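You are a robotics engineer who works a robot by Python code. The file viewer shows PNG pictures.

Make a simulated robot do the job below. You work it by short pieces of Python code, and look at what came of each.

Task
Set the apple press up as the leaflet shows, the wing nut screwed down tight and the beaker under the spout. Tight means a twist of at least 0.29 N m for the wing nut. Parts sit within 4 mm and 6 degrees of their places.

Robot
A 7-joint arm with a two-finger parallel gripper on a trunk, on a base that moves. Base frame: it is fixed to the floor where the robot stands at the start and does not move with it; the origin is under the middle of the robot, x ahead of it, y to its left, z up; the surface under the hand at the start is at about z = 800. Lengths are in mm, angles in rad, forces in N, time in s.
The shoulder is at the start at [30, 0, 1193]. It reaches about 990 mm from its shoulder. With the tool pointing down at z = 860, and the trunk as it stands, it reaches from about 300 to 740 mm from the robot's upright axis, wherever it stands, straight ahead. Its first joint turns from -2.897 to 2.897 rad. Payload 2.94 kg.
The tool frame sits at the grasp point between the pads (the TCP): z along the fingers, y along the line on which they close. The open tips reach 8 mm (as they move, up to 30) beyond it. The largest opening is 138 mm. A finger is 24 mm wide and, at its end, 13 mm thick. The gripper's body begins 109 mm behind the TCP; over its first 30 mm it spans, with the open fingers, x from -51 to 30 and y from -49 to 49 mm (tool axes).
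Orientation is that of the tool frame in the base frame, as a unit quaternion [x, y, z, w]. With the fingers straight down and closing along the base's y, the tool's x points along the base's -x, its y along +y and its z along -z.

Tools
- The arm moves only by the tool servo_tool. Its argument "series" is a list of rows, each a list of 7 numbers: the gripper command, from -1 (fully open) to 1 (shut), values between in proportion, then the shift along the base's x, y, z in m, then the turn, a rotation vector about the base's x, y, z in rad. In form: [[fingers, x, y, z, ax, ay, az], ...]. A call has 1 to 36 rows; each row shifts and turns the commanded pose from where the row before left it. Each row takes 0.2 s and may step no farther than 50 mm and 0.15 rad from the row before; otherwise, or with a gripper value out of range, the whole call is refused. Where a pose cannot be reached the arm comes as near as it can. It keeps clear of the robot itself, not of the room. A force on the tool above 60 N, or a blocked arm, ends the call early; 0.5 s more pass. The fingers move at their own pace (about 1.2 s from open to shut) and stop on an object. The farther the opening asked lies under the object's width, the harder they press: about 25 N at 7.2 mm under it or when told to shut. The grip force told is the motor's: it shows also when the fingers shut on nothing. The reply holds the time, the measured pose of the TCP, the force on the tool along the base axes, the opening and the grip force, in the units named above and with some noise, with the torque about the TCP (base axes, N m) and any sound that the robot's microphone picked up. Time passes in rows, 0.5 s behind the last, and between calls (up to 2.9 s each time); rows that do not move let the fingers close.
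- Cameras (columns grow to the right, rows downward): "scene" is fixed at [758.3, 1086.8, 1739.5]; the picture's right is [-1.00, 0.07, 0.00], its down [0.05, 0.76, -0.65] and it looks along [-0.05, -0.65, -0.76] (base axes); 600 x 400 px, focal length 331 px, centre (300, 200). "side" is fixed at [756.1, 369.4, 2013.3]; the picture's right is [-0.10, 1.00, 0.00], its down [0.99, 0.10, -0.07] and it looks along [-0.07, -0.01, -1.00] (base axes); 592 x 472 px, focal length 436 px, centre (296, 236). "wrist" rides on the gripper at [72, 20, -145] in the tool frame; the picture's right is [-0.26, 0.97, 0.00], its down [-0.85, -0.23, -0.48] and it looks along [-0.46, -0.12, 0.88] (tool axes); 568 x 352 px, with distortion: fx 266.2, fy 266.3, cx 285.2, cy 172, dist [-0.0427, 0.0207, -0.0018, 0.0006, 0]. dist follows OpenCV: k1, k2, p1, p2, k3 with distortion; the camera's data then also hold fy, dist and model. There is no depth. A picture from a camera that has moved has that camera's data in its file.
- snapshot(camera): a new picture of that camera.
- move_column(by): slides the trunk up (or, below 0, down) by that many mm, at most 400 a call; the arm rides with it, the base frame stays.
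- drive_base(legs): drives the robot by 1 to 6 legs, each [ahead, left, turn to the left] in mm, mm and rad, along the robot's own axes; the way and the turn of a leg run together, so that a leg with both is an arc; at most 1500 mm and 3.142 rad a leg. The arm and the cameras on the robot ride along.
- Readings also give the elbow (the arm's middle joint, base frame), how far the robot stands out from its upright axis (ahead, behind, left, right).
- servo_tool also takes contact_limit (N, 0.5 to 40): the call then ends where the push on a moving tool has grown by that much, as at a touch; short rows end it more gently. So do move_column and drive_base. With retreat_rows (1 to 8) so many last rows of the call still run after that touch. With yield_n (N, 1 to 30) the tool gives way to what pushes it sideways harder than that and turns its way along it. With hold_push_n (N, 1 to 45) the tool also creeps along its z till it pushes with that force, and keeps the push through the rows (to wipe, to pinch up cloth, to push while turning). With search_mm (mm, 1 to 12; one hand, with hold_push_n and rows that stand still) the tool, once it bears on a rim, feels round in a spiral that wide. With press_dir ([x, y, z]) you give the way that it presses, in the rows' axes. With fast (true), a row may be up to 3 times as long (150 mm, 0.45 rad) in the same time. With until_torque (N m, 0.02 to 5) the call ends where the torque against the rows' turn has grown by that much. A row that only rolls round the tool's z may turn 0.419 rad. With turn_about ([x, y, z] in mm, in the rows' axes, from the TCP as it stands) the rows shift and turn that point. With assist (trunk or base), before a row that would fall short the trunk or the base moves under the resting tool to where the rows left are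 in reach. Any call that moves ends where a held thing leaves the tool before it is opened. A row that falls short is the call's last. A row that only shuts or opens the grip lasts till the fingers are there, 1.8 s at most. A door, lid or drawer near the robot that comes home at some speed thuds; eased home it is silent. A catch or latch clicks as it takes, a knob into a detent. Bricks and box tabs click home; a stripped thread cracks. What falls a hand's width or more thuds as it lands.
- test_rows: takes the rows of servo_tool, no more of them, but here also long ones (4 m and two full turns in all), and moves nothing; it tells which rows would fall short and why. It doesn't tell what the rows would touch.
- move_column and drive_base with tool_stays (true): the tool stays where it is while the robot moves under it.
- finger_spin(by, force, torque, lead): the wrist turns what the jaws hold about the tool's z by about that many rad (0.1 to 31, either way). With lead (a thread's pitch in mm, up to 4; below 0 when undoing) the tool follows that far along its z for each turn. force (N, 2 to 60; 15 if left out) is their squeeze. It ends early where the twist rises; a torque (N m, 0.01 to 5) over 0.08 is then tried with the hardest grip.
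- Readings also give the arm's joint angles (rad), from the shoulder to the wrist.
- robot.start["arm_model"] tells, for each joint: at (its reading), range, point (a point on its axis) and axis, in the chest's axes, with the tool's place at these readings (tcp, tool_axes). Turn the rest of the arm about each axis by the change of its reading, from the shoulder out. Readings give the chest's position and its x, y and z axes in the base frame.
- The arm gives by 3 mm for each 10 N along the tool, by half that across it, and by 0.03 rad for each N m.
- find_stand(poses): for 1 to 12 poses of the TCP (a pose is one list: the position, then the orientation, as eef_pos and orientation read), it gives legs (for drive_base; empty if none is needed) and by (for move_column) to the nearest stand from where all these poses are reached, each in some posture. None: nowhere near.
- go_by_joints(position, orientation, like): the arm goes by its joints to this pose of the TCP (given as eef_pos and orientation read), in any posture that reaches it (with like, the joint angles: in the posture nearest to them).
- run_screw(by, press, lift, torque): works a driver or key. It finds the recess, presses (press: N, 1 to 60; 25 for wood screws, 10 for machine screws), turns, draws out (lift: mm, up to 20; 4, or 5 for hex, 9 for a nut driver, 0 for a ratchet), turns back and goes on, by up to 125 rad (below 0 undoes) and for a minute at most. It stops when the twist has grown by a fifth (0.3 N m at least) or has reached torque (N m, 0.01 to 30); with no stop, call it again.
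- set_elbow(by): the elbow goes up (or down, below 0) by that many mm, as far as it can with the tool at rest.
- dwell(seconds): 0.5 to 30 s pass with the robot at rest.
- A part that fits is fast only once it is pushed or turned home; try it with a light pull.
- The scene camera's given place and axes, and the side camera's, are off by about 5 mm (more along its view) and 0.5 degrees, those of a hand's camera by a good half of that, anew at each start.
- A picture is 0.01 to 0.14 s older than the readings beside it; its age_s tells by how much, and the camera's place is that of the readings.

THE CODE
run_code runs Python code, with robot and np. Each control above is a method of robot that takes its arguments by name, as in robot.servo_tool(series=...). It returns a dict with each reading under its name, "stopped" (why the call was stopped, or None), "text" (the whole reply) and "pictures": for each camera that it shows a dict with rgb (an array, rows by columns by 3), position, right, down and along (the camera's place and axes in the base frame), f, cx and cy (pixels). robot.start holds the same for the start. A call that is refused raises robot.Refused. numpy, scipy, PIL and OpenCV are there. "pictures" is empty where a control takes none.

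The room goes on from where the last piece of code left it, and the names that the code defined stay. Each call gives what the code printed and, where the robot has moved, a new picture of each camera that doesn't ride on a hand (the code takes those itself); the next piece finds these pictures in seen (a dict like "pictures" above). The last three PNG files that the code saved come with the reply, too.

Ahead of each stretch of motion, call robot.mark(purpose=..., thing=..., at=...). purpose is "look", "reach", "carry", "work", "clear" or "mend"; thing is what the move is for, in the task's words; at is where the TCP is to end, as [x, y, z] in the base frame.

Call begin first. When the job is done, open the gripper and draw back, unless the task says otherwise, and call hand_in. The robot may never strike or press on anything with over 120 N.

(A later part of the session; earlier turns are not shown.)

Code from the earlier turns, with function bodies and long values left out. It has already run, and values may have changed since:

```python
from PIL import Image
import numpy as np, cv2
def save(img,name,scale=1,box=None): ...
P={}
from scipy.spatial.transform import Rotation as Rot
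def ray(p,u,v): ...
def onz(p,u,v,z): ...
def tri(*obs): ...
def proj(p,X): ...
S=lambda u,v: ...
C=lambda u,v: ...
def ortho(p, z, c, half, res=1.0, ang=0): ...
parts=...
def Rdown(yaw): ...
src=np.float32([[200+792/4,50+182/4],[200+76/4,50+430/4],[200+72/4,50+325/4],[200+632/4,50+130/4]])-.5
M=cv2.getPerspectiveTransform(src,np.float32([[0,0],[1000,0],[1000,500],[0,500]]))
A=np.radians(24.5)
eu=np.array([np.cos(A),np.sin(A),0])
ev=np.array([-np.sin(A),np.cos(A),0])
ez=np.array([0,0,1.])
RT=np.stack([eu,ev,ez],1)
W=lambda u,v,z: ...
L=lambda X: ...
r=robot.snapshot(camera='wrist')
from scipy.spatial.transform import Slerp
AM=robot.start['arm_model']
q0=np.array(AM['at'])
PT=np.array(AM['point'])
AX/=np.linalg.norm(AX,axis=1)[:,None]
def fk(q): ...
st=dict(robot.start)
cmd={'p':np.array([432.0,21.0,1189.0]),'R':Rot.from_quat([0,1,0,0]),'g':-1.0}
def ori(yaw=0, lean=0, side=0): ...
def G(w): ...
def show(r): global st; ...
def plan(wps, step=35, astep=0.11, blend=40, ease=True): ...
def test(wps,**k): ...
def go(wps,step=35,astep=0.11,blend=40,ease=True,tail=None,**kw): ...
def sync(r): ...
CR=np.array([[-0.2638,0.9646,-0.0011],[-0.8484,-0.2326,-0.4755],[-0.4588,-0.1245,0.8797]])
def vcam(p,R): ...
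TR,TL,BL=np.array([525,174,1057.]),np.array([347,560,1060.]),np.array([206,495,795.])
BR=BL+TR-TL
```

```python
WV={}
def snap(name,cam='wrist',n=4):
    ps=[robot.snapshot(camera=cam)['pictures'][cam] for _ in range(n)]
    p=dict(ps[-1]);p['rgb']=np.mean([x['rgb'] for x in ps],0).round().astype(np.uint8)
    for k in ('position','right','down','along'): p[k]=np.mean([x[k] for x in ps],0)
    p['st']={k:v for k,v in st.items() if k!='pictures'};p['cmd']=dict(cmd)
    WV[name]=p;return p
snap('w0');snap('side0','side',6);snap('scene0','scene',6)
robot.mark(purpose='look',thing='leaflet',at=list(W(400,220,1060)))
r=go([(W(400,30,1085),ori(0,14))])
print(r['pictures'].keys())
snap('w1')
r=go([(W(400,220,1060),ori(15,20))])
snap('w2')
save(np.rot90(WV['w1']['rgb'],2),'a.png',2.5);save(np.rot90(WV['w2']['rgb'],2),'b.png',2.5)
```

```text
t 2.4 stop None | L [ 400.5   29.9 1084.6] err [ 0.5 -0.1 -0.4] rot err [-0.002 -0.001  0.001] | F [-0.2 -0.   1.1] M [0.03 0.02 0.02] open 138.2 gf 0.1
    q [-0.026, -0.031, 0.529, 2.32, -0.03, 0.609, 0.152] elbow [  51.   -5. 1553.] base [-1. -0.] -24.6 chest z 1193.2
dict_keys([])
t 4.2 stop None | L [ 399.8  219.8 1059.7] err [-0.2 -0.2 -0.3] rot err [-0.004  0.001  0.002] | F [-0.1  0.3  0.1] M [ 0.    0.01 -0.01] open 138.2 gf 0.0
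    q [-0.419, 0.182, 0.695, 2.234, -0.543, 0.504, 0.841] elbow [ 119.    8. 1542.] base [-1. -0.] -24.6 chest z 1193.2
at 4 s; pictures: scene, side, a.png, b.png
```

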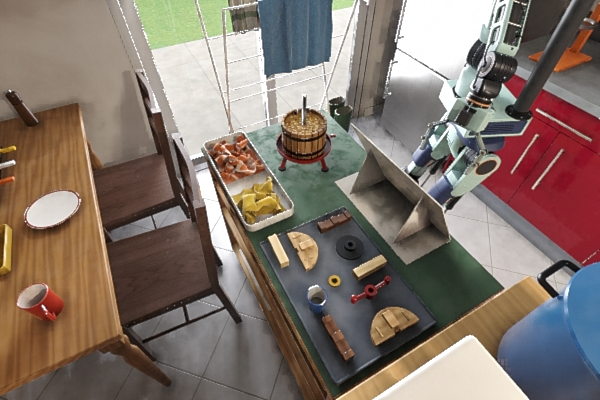

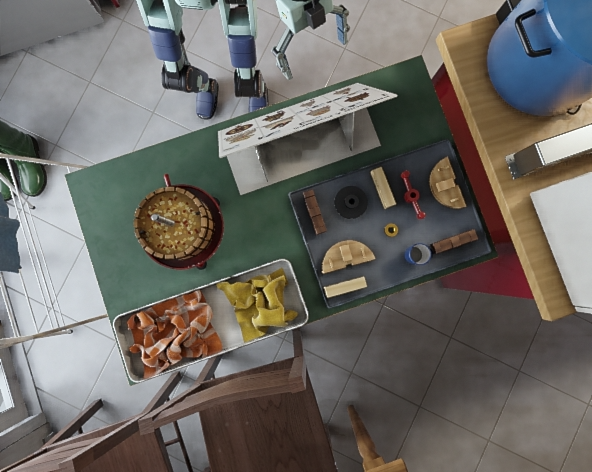

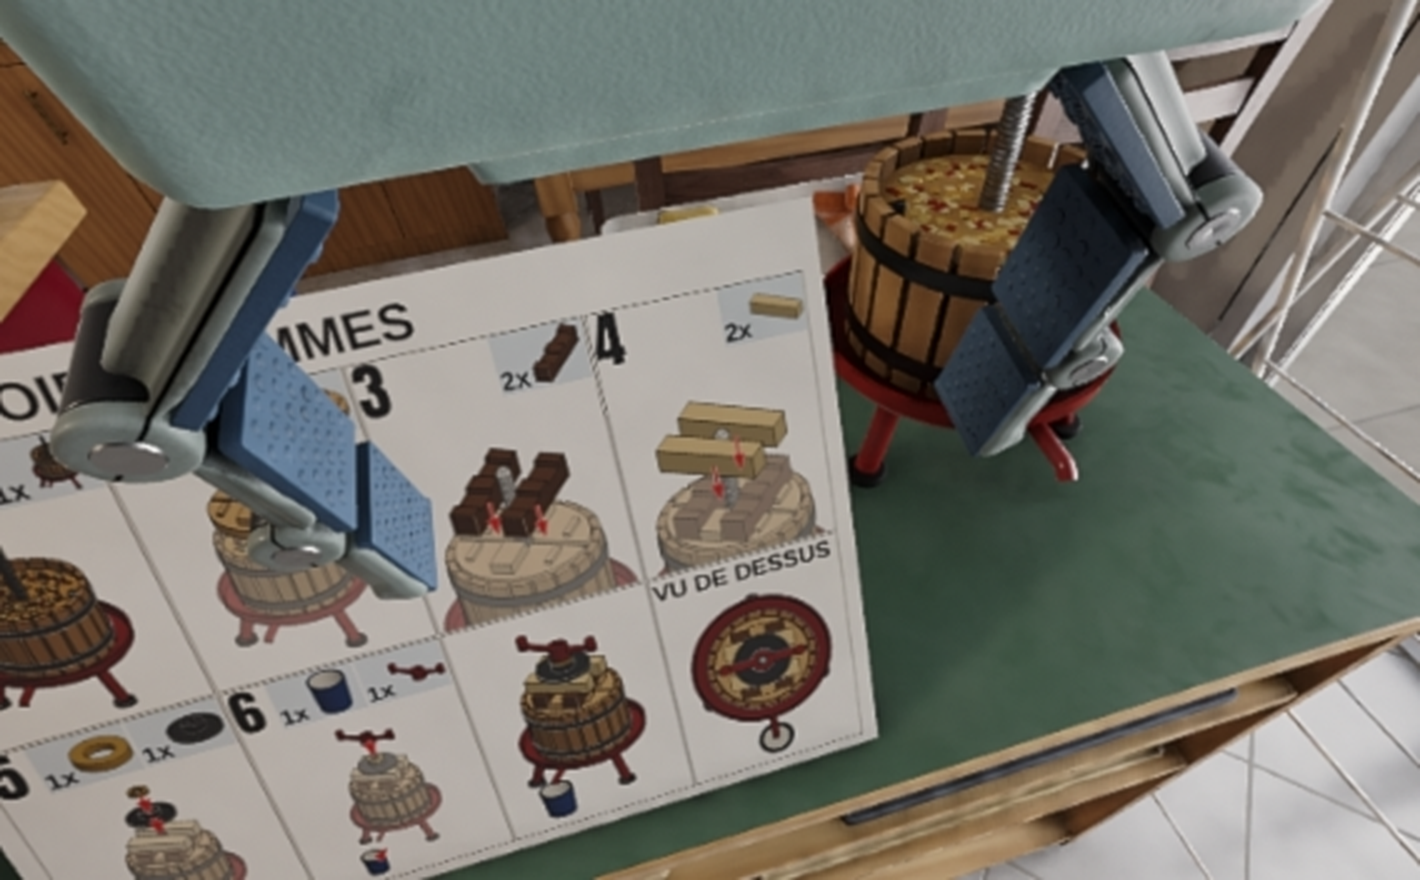

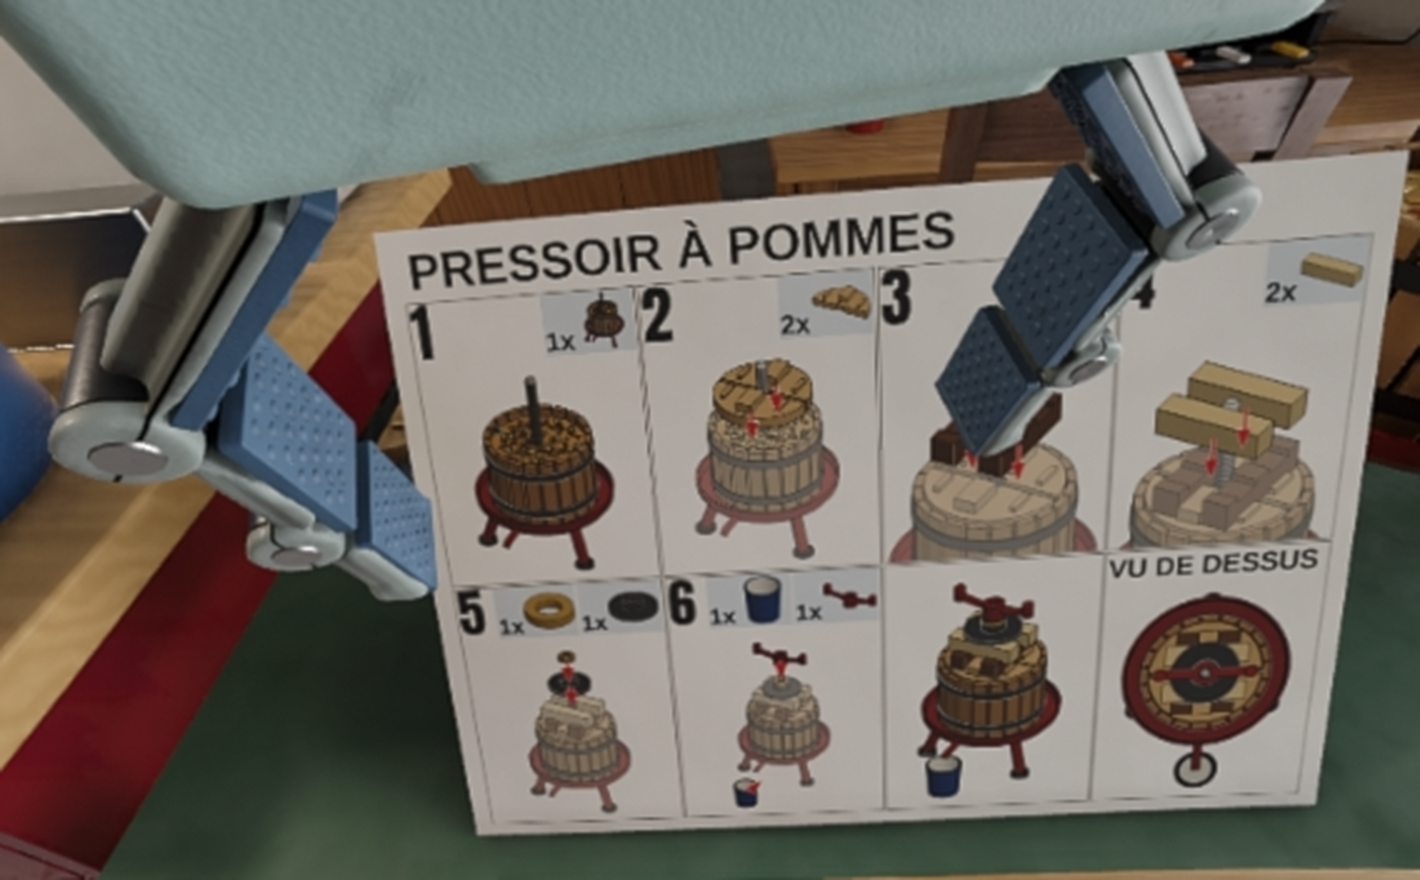

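```python
def R2(name,x,y,s=2.5,off=(0,0)):  # from a 180-turned, scaled picture
    return (WV[name],568-(x/s+off[0])-.5,352-(y/s+off[1])-.5)
tr_,e=tri(R2('w1',812,197),R2('w2',1410,151));print(L(tr_),e)
br_,e=tri(R2('w1',878,736),R2('w2',1316,804),(WV['w0'],661/2-.5,74/2-.5));print(L(br_),e)
def nrm(o):
    p=o[0];d=ray(*o)[1];return [d@p['right']/(d@p['along']),d@p['down']/(d@p['along'])]
n=np.cross(ev,tr_-br_);n/=np.linalg.norm(n)
def onplane(o,X0,n):
    a,d=ray(*o);return a+d*((X0-a)@n)/(d@n)
cs=[onplane(R2('w2',*xy),br_,n) for xy in [(374,233),(1410,151),(1316,804),(477,835)]]
print([L(c) for c in cs])
ex=-ev;ey=(br_-tr_);H=np.linalg.norm(ey);ey=ey-ex*(ey@ex);ey/=np.linalg.norm(ey);print(H)
def leaf(name,x0,x1,y0,y1,s):
    xs=np.arange(x0,x1,1/s);ys=np.arange(y0,y1,1/s);YY,XX=np.meshgrid(ys,xs,indexing='ij')
    X=cs[0]+XX[...,None]*ex+YY[...,None]*ey
    q=proj(WV[name],X.reshape(-1,3)).reshape(len(ys),len(xs),2).astype(np.float32)
    return cv2.remap(WV[name]['rgb'],q[...,0],q[...,1],cv2.INTER_LANCZOS4)
gam=lambda im,g=0.7:(255*(im/255.)**g).astype(np.uint8)
save(gam(np.vstack([leaf('w1',210,425,165,310,5),leaf('w2',210,425,165,310,5)])),'a.png')
save(gam(np.vstack([leaf('w1',105,425,35,175,4),leaf('w2',105,425,35,175,4)])),'b.png')
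save(gam(leaf('w2',0,215,165,310,6)),'c.png')
```

```text
[ 557.449  -58.785 1062.151] [0.2, 0.2]
[404.498 -57.378 805.643] [0.4, 0.9, 0.6]
[array([ 556.538,  368.689, 1060.623]), array([ 557.56 ,  -58.72 , 1062.338]), array([405.115, -56.664, 806.679]), array([399.938, 364.007, 797.995])]
298.65106080200485
at 4 s; pictures: a.png, b.png, c.png
```

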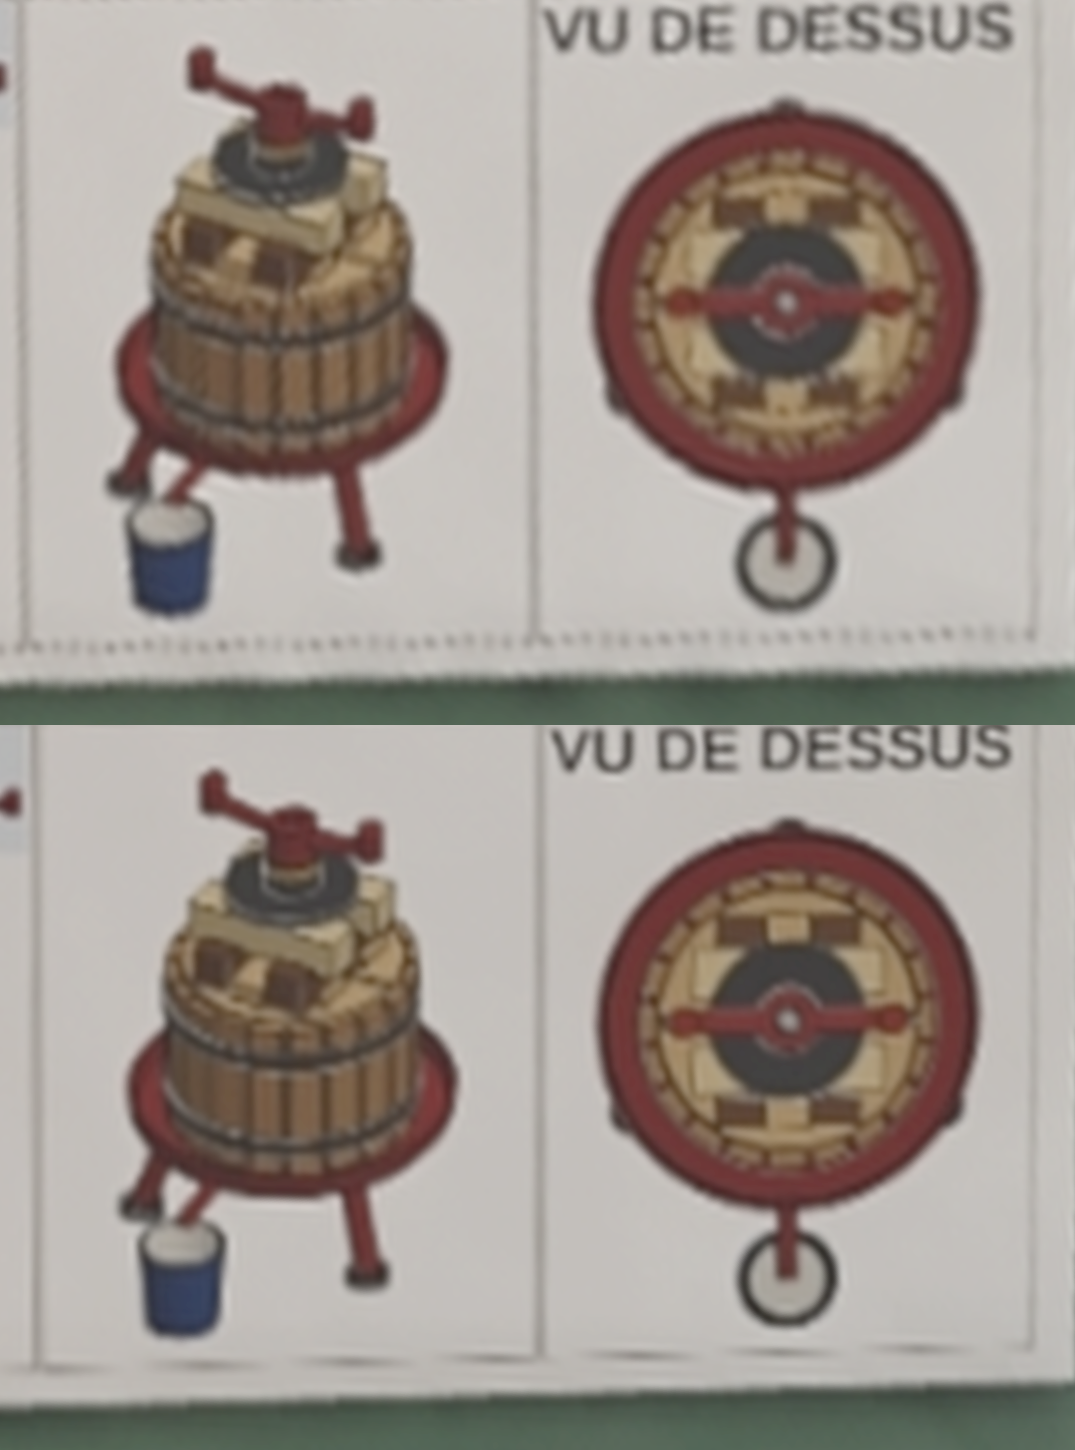

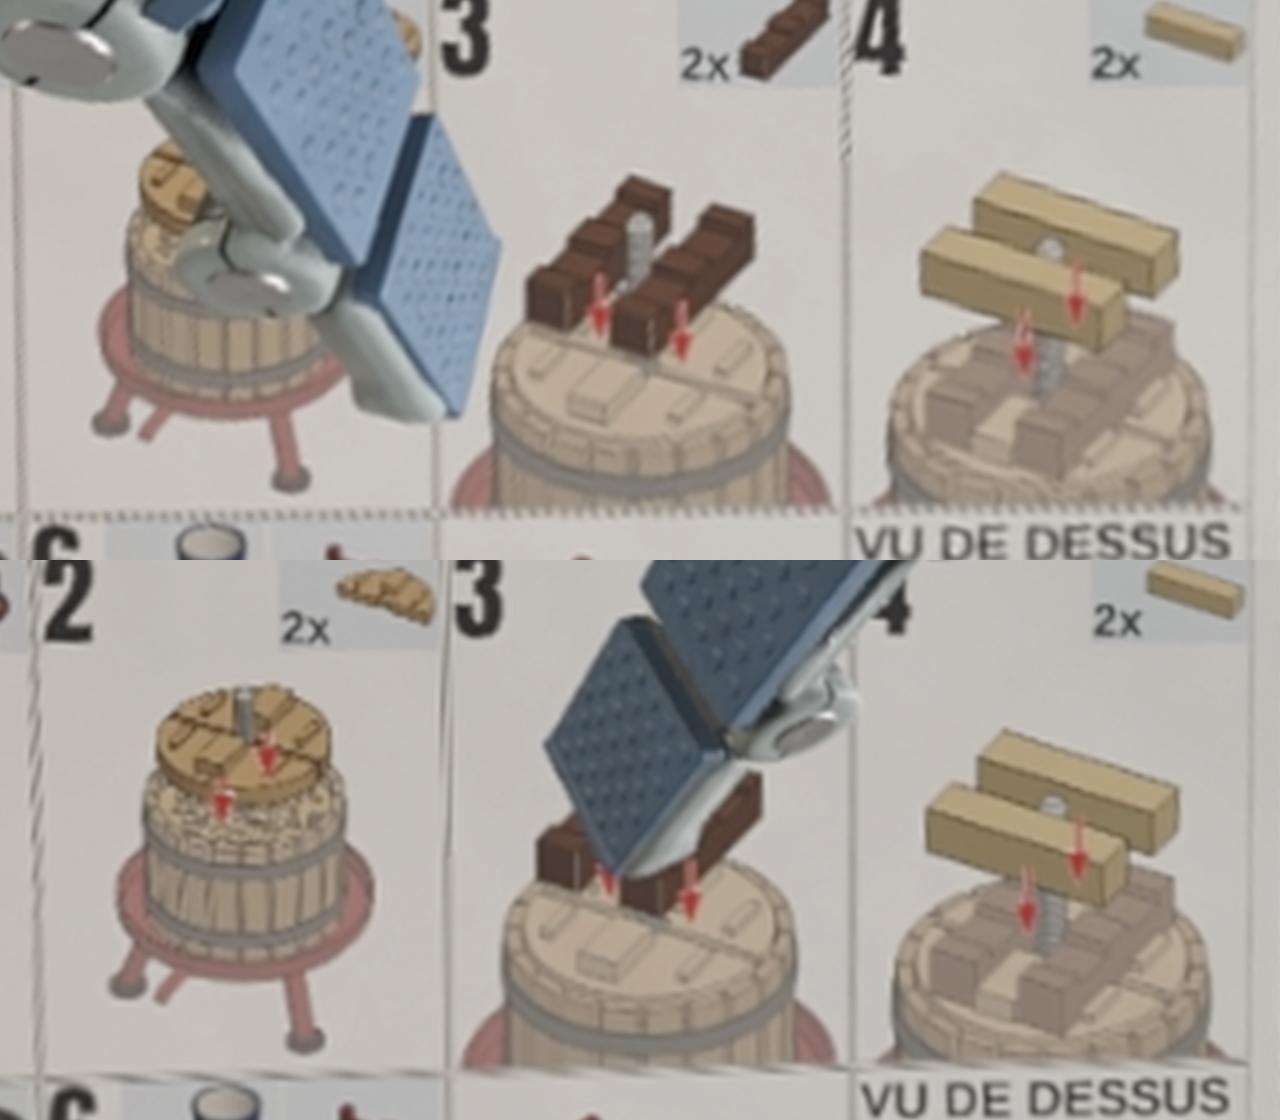

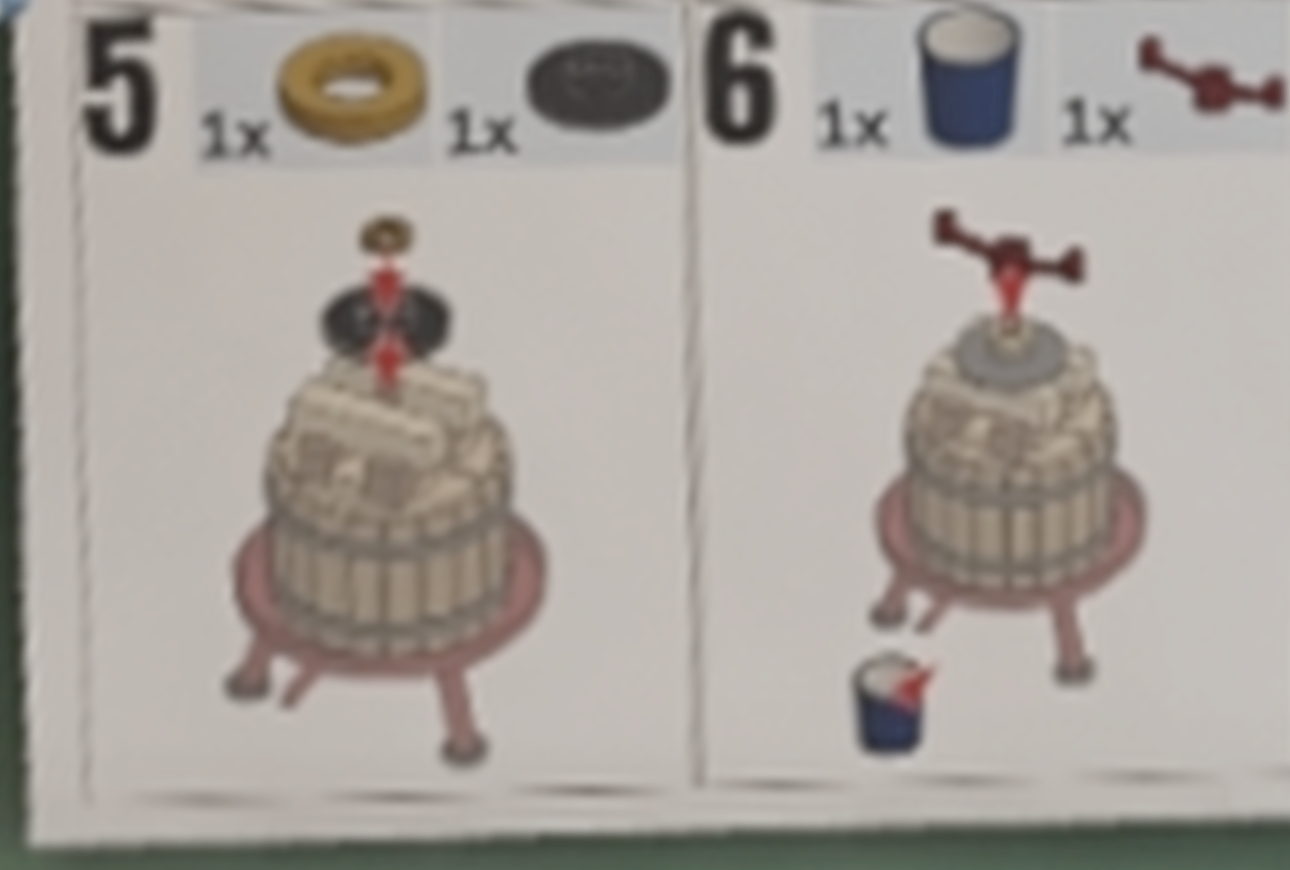

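```python
from PIL import ImageDraw
def crop(p,box,s,g=0.8,grid=0,pts=None,lines=None):
    im=Image.fromarray(gam(p['rgb'],g)).crop(box);im=im.resize((int(im.width*s),int(im.height*s)),Image.BICUBIC)
    d=ImageDraw.Draw(im)
    f=lambda q:((q[0]+.5-box[0])*s,(q[1]+.5-box[1])*s)
    if lines is not None:
        for l in lines: d.line([f(q) for q in proj(p,l)],fill=(0,255,255),width=1)
    if pts is not None:
        for q in proj(p,pts):
            x,y=f(q);d.ellipse([x-2,y-2,x+2,y+2],fill=(255,0,255))
    return np.array(im)
def hst(*ims):
    h=max(i.shape[0] for i in ims);return np.hstack([np.pad(i,((0,h-i.shape[0]),(0,0),(0,0))) for i in ims])
def vst(*ims):
    w=max(i.shape[1] for i in ims);return np.vstack([np.pad(i,((0,0),(0,w-i.shape[1]),(0,0))) for i in ims])
X,e=tri((P['side'],436,35),(P['scene'],531,275));print(L(X),e)
print(L(onz(P['side'],543,320,X[2])))
X,e=tri((P['side'],543,320),R2('w2',450,197),R2('w1',68,180));print(L(X),e)
save(hst(crop(WV['w0'],(130,160,205,240),9),crop(WV['w2'],(380,100,455,185),9)),'a.png')
save(hst(crop(WV['w2'],(130,160,205,240),9),crop(WV['w1'],(380,100,455,185),9)),'b.png')
save(hst(crop(WV['scene0'],(355,0,435,105),7),crop(seen['side'],(260,0,370,90),7)),'c.png')
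```

```text
[366.107 588.672 887.845] [12.7, 12.7]
[1173.361  575.056  887.845]
[1173.126  586.99   881.88 ] [8.6, 28.7, 29.2]
at 4 s; pictures: a.png, b.png, c.png
```

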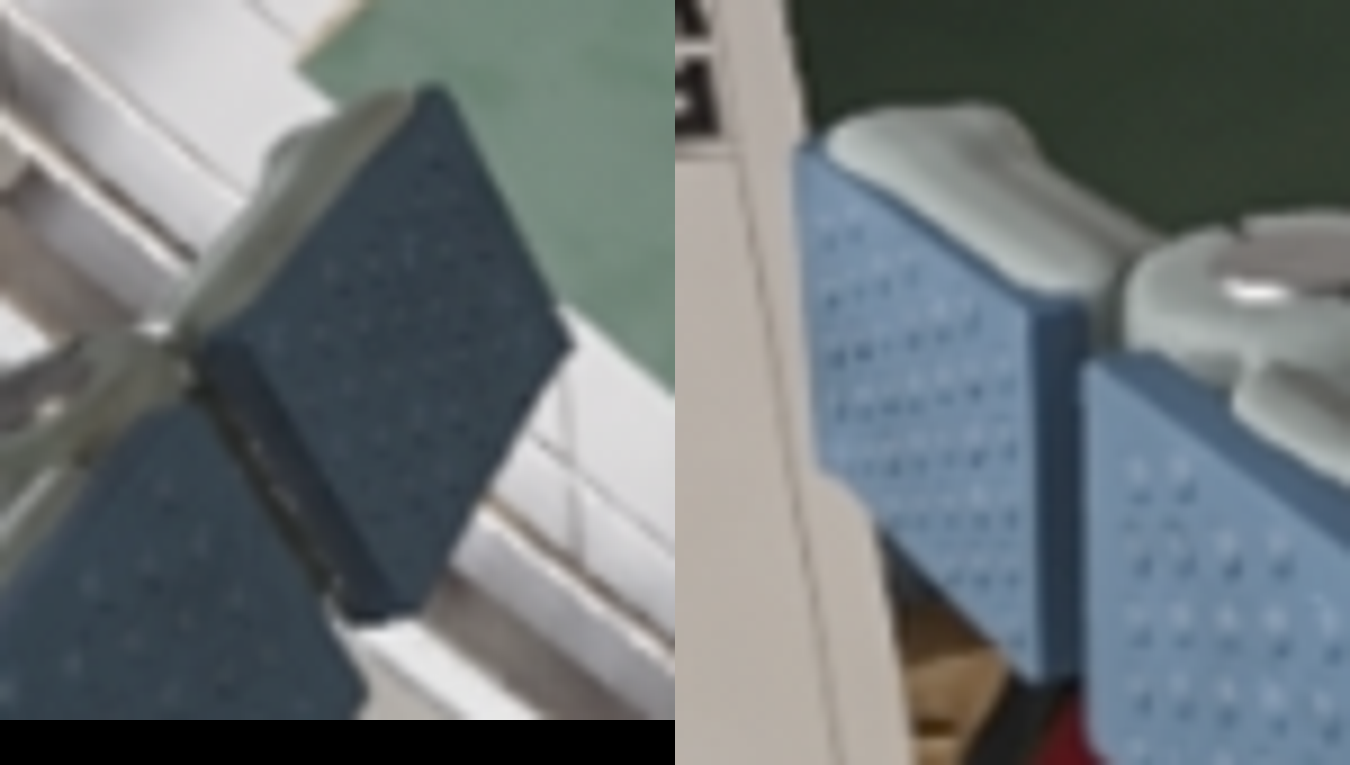

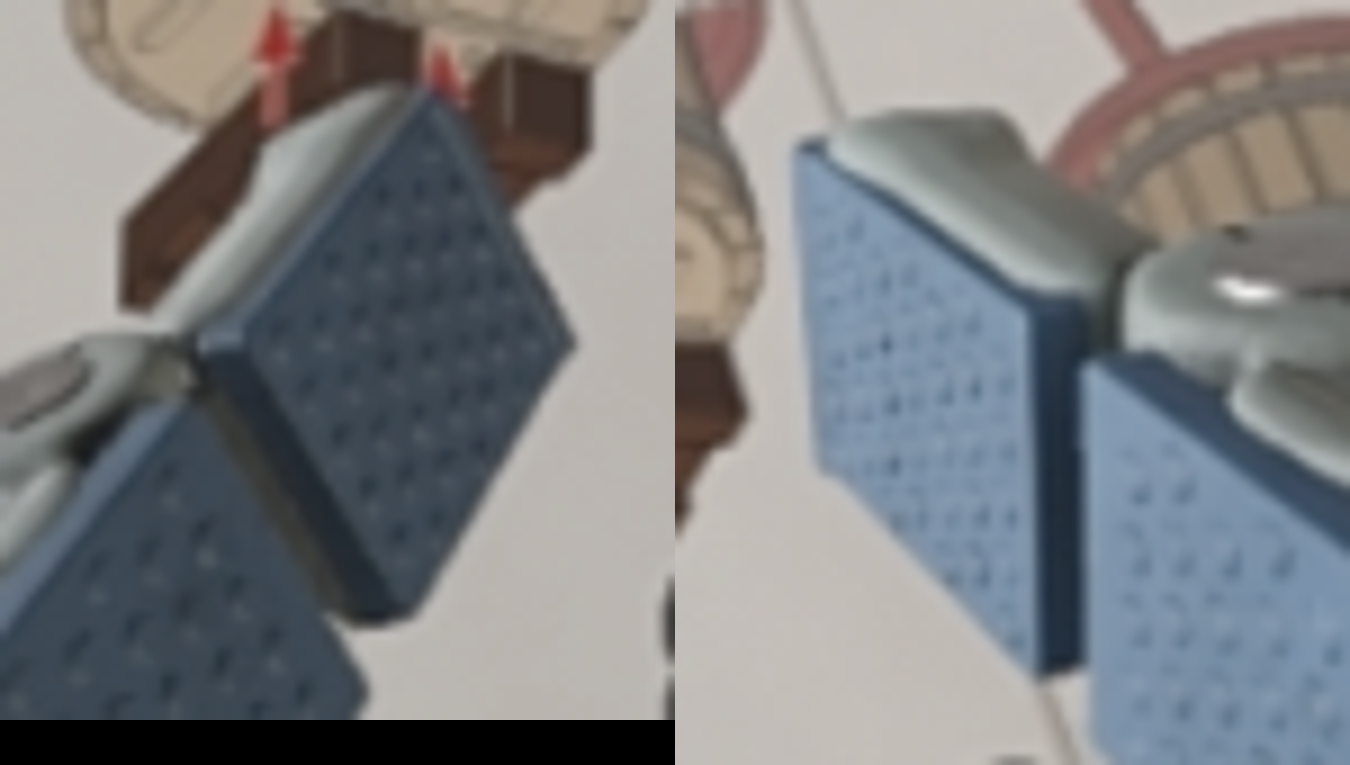

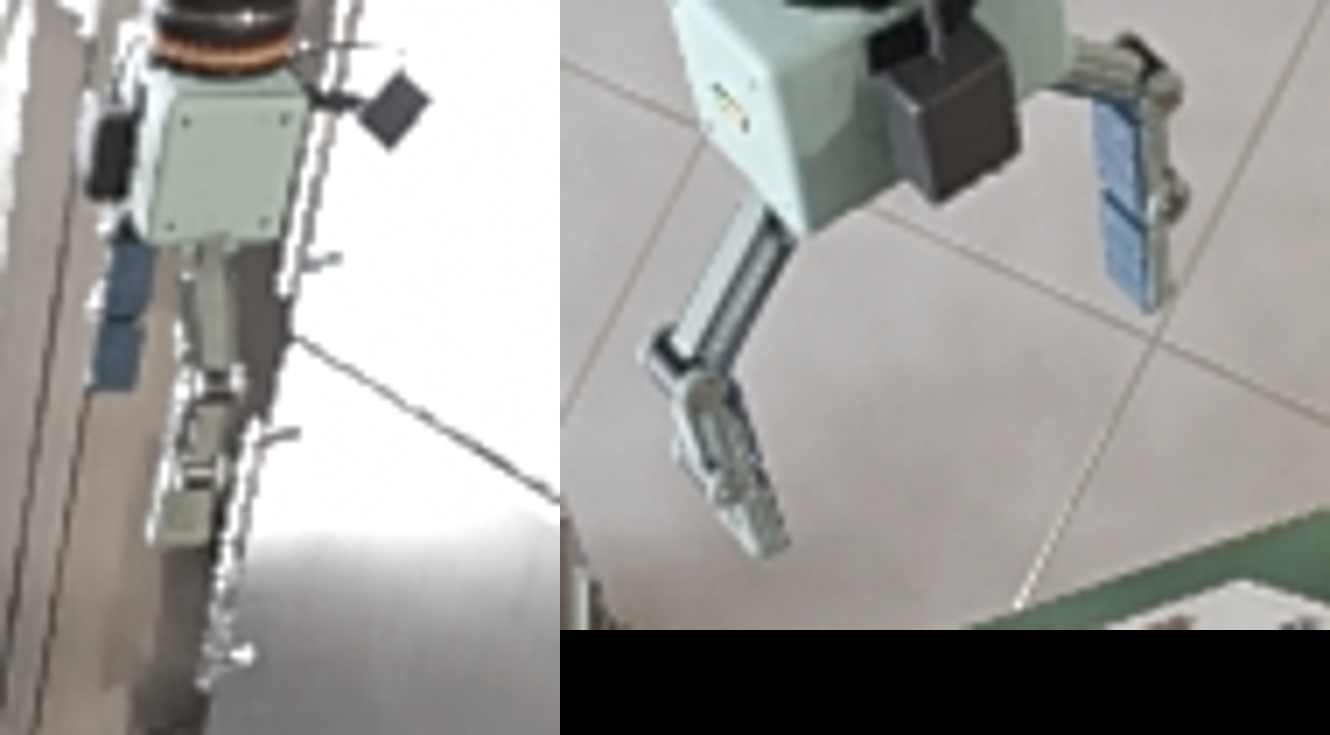

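```python
# nominal wrist mount from the readings
def mount(p):
    R=Rot.from_quat(p['st']['orientation']).as_matrix()
    return R.T@(p['position']-np.array(p['st']['eef_pos'])),np.array([p['right'],p['down'],p['along']])@R
for k in ('w0','w1','w2'): print(*mount(WV[k]))
tc=vcam(np.zeros(3),Rot.identity())
padobs=[((178.9,169.8),1,-1,0),((194.0,198.1),-1,-1,0),((156.7,197.8),1,-1,1),((175.8,228.6),-1,-1,1),((393.1,116.2),1,1,0),((395.9,151.7),-1,1,0),((419.7,134.7),1,1,1),((420.3,175.6),-1,1,1)]
for (u,v),sx,sy,k in padobs:
    print(sx,sy,k,onplane((tc,u-.5,v-.5),np.array([0,69.1*sy,0]),np.array([0,1.,0])))
ps=[robot.snapshot(camera='wrist') for _ in range(4)]
for x in ps: print(x.keys(),x['pictures']['wrist']['position'],x['pictures']['wrist']['along'])
save(crop(WV['w0'],(275,120,410,295),7),'a.png')
save(np.rot90(crop(WV['w1'],(110,145,245,320),7),2),'b.png')
save(crop(WV['side0'],(280,130,505,315),6),'c.png')
```

```text
[  72.3   19.6 -145.8] [[-0.264  0.965 -0.001]
 [-0.848 -0.233 -0.475]
 [-0.459 -0.124  0.88 ]]
[  72.582   19.862 -146.395] [[-0.261  0.965  0.   ]
 [-0.849 -0.229 -0.475]
 [-0.459 -0.124  0.88 ]]
[  71.493   20.164 -144.698] [[-0.26   0.966  0.001]
 [-0.849 -0.228 -0.477]
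 [-0.46  -0.125  0.879]]
1 -1 0 [ 12.168 -69.1     8.996]
-1 -1 0 [-11.216 -69.1     9.36 ]
1 -1 1 [ 12.816 -69.1   -24.972]
-1 -1 1 [ -9.879 -69.1   -24.59 ]
1 1 0 [12.198 69.1    7.009]
-1 1 0 [-11.477  69.1     7.319]
1 1 1 [ 13.898  69.1   -28.342]
-1 1 1 [ -9.273  69.1   -27.437]
dict_keys(['stopped', 'text', 'taken', 'pictures']) [ 169.8  307.4 1171.4] [ 0.645  0.368 -0.67 ]
dict_keys(['stopped', 'text', 'taken', 'pictures']) [ 169.8  307.4 1171.4] [ 0.645  0.368 -0.67 ]
dict_keys(['stopped', 'text', 'taken', 'pictures']) [ 169.8  307.4 1171.4] [ 0.645  0.368 -0.67 ]
dict_keys(['stopped', 'text', 'taken', 'pictures']) [ 169.8  307.4 1171.4] [ 0.645  0.368 -0.67 ]
at 4 s; pictures: a.png, b.png, c.png
```

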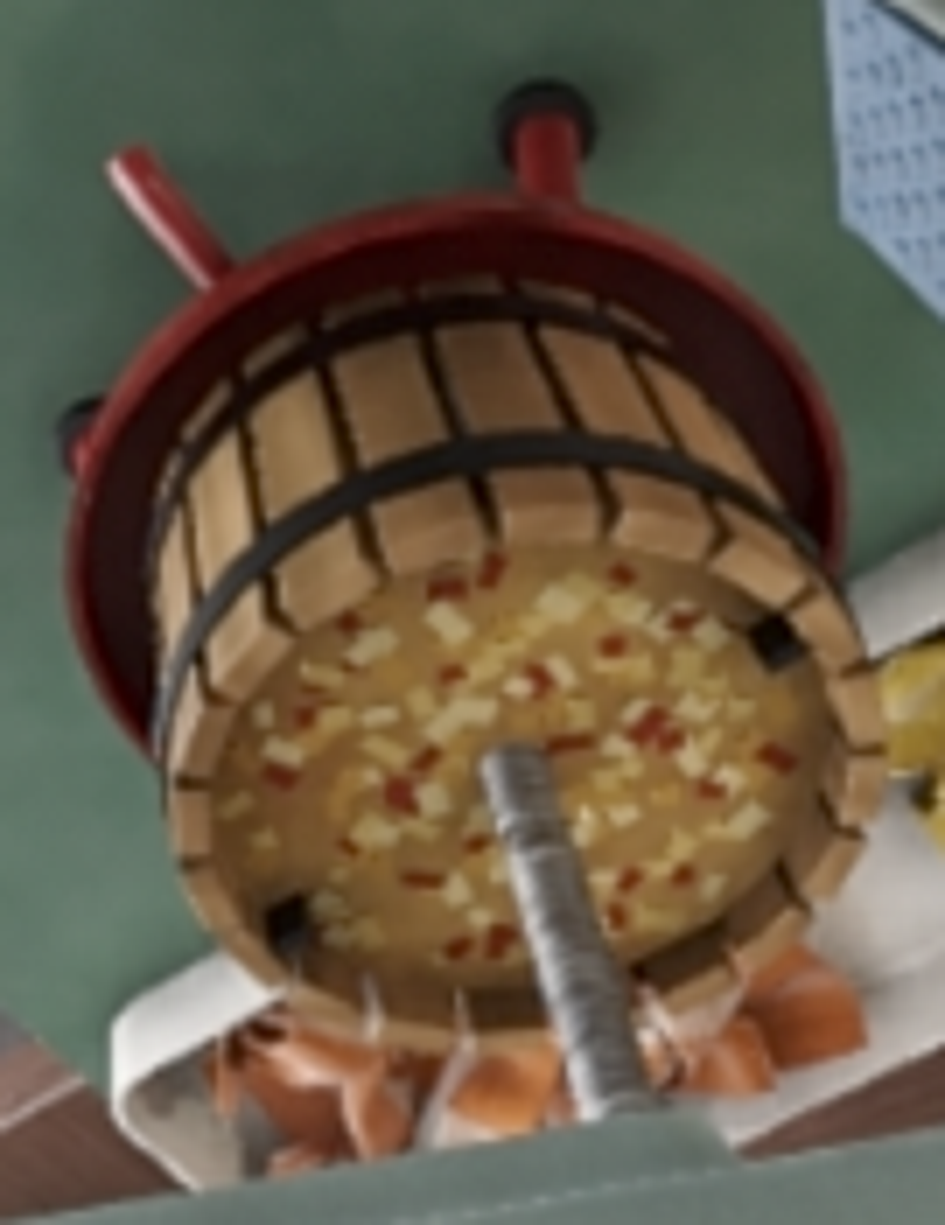

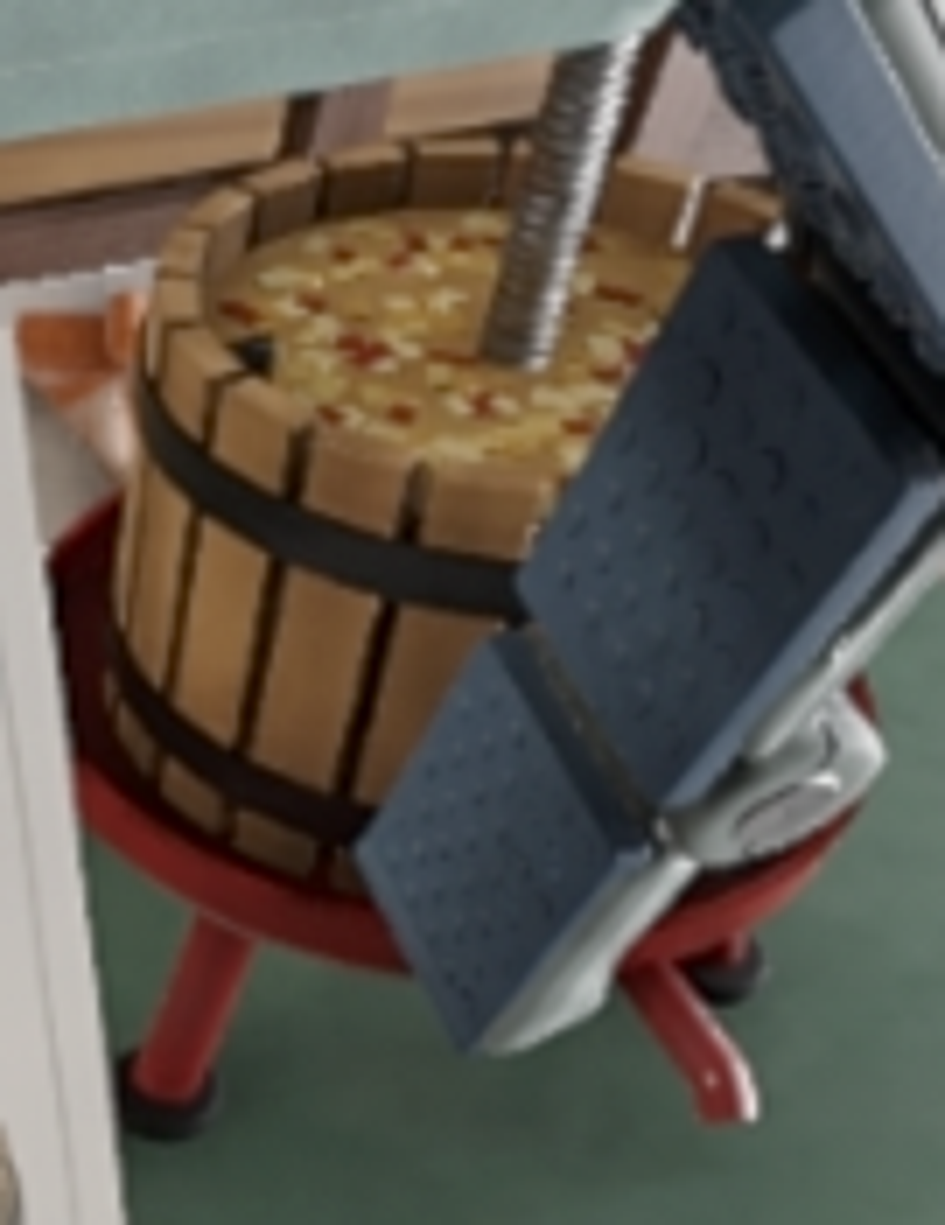

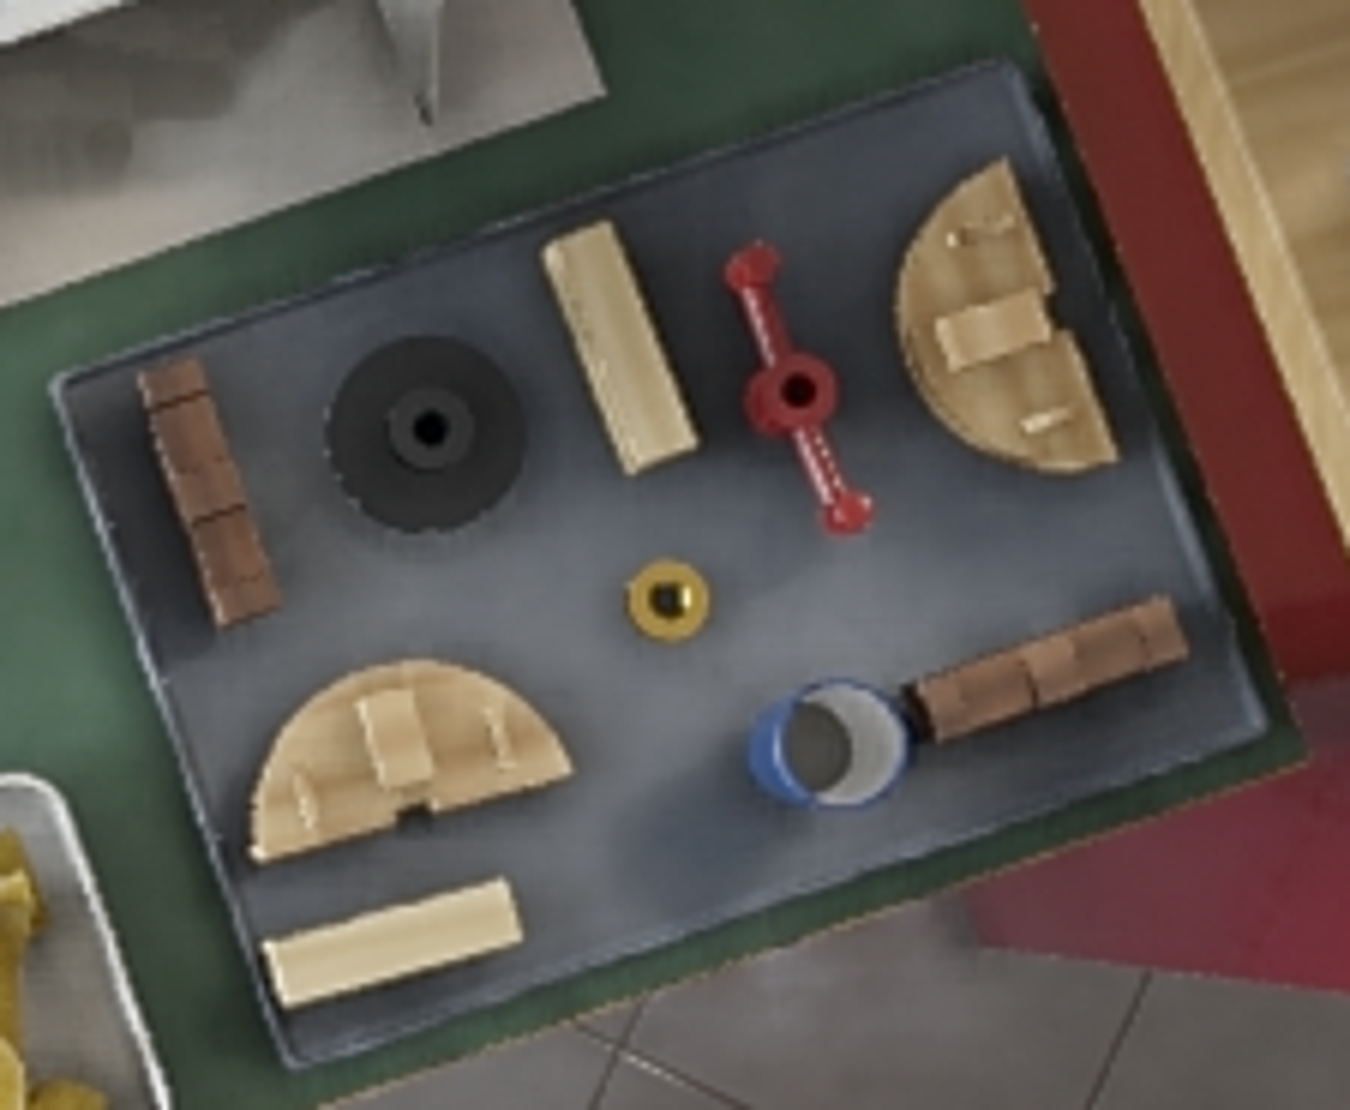

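```python
def drive_to(u,v,**kw):
    b=st['robot x, y, heading'];d=W(u,v,0)[:2]-np.array(b[:2]);h=b[2]
    leg=[float(d[0]*np.cos(h)+d[1]*np.sin(h)),float(-d[0]*np.sin(h)+d[1]*np.cos(h)),0.0]
    r=robot.drive_base(legs=[leg],**kw);sync(r);show(r)
    if r['stopped']: print(r['text'])
    return r
robot.mark(purpose='reach',thing='first half board',at=list(W(768,482,842)))
r=go([(W(470,170,1145),ori(8,14)),(W(610,90,1150),ori(0,8))],blend=60)
snap('w3')
r=drive_to(70,330)
print(r['text'])
snap('w4')
save(np.rot90(gam(WV['w3']['rgb'],.8),2),'a.png',2.5);save(np.rot90(gam(WV['w4']['rgb'],.8),2),'b.png',2.5)
```

```text
t 6.7 stop None | L [ 608.6   88.2 1150. ] err [-1.4 -1.8  0. ] rot err [ 0.001  0.002 -0.001] | F [-0.6 -0.3  0.1] M [ 0.02 -0.05  0.  ] open 138.2 gf 0.1
    q [-0.225, 0.585, 0.6, 1.344, -0.386, 1.189, 0.422] elbow [ 247.  -40. 1476.] base [-1. -0.] -24.6 chest z 1193.0
t 10.2 stop None | L [ 680.   420.2 1149.3] err [0. 0. 0.] rot err [0. 0. 0.] | F [-0.2  0.5  0.5] M [0.03 0.01 0.  ] open 138.2 gf 0.1
    q [-0.227, 0.585, 0.6, 1.344, -0.387, 1.185, 0.424] elbow [ 321.  294. 1478.] base [ 67. 330.] -24.2 chest z 1192.9
time: 10.2
eef_pos: [444.5, 664.3, 1149.3]
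orientation: [-0.213, 0.975, 0.015, 0.067]
force: [-0.4, 0.4, 0.5]
moment: [0.02, 0.02, 0.0]
opening: 138.2
gripper_force: 0.1
joint angles: [-0.227, 0.585, 0.6, 1.344, -0.387, 1.185, 0.424]
elbow: [170.2, 400.6, 1478.5]
trunk travel left (down, up): [-413.0, 41.0]
robot x, y, heading: [-75.7, 328.1, 0.006]
stands out: [563.0, 283.0, 416.0, 283.0]
chest position: [-72.7, 329.5, 1192.9]
chest axes: [[1.0, 0.0032, 0.0], [-0.0032, 1.0, 0.0002], [0.0, -0.0002, 1.0]]
at 10 s; pictures: scene, side, a.png, b.png
```

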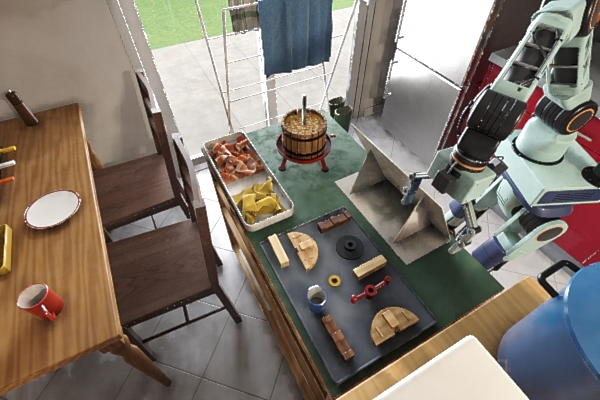

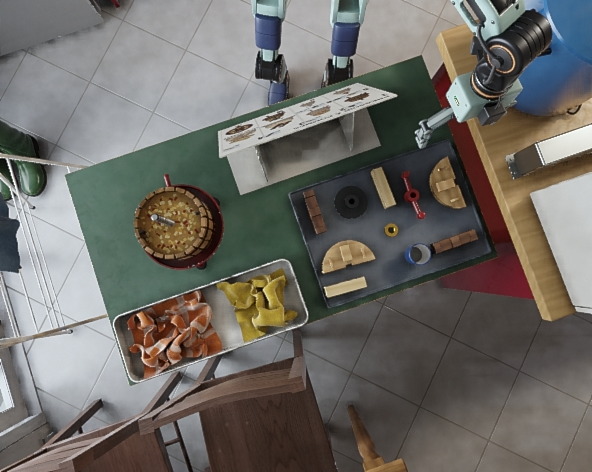

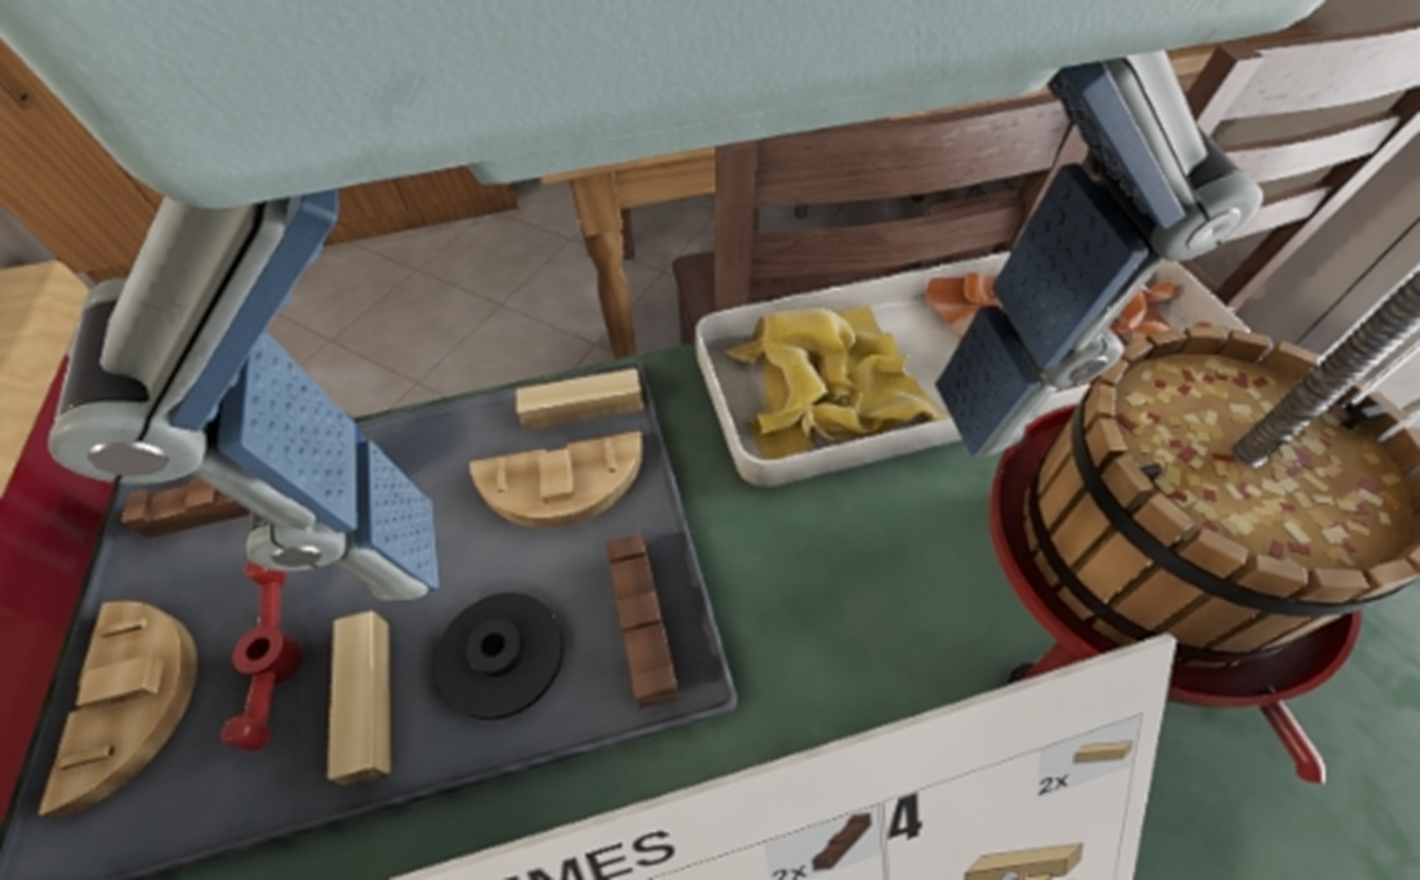

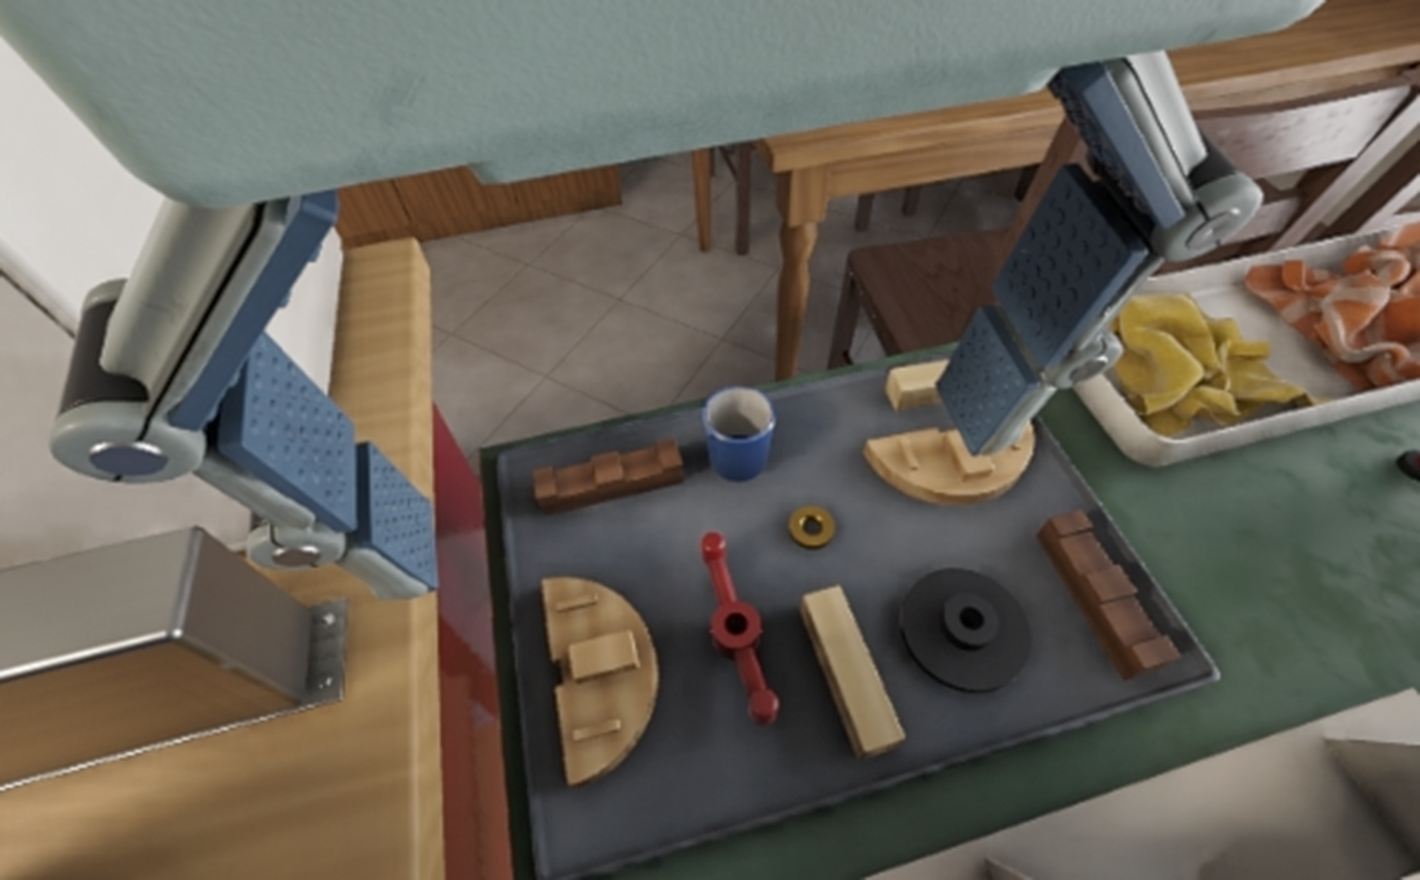

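```python
def rcrop(name,box,s,**k):
    p=WV[name] if isinstance(name,str) else name
    x0,y0,x1,y1=box
    return np.rot90(crop(p,(568-x1,352-y1,568-x0,352-y0),s,**k),2)
save(rcrop('w3',(5,135,305,335),5),'a.png')
save(rcrop('w4',(195,135,495,335),5),'b.png')
save(rcrop('w3',(388,110,568,320),6),'c.png')
```

```text
at 10 s; pictures: a.png, b.png, c.png
```

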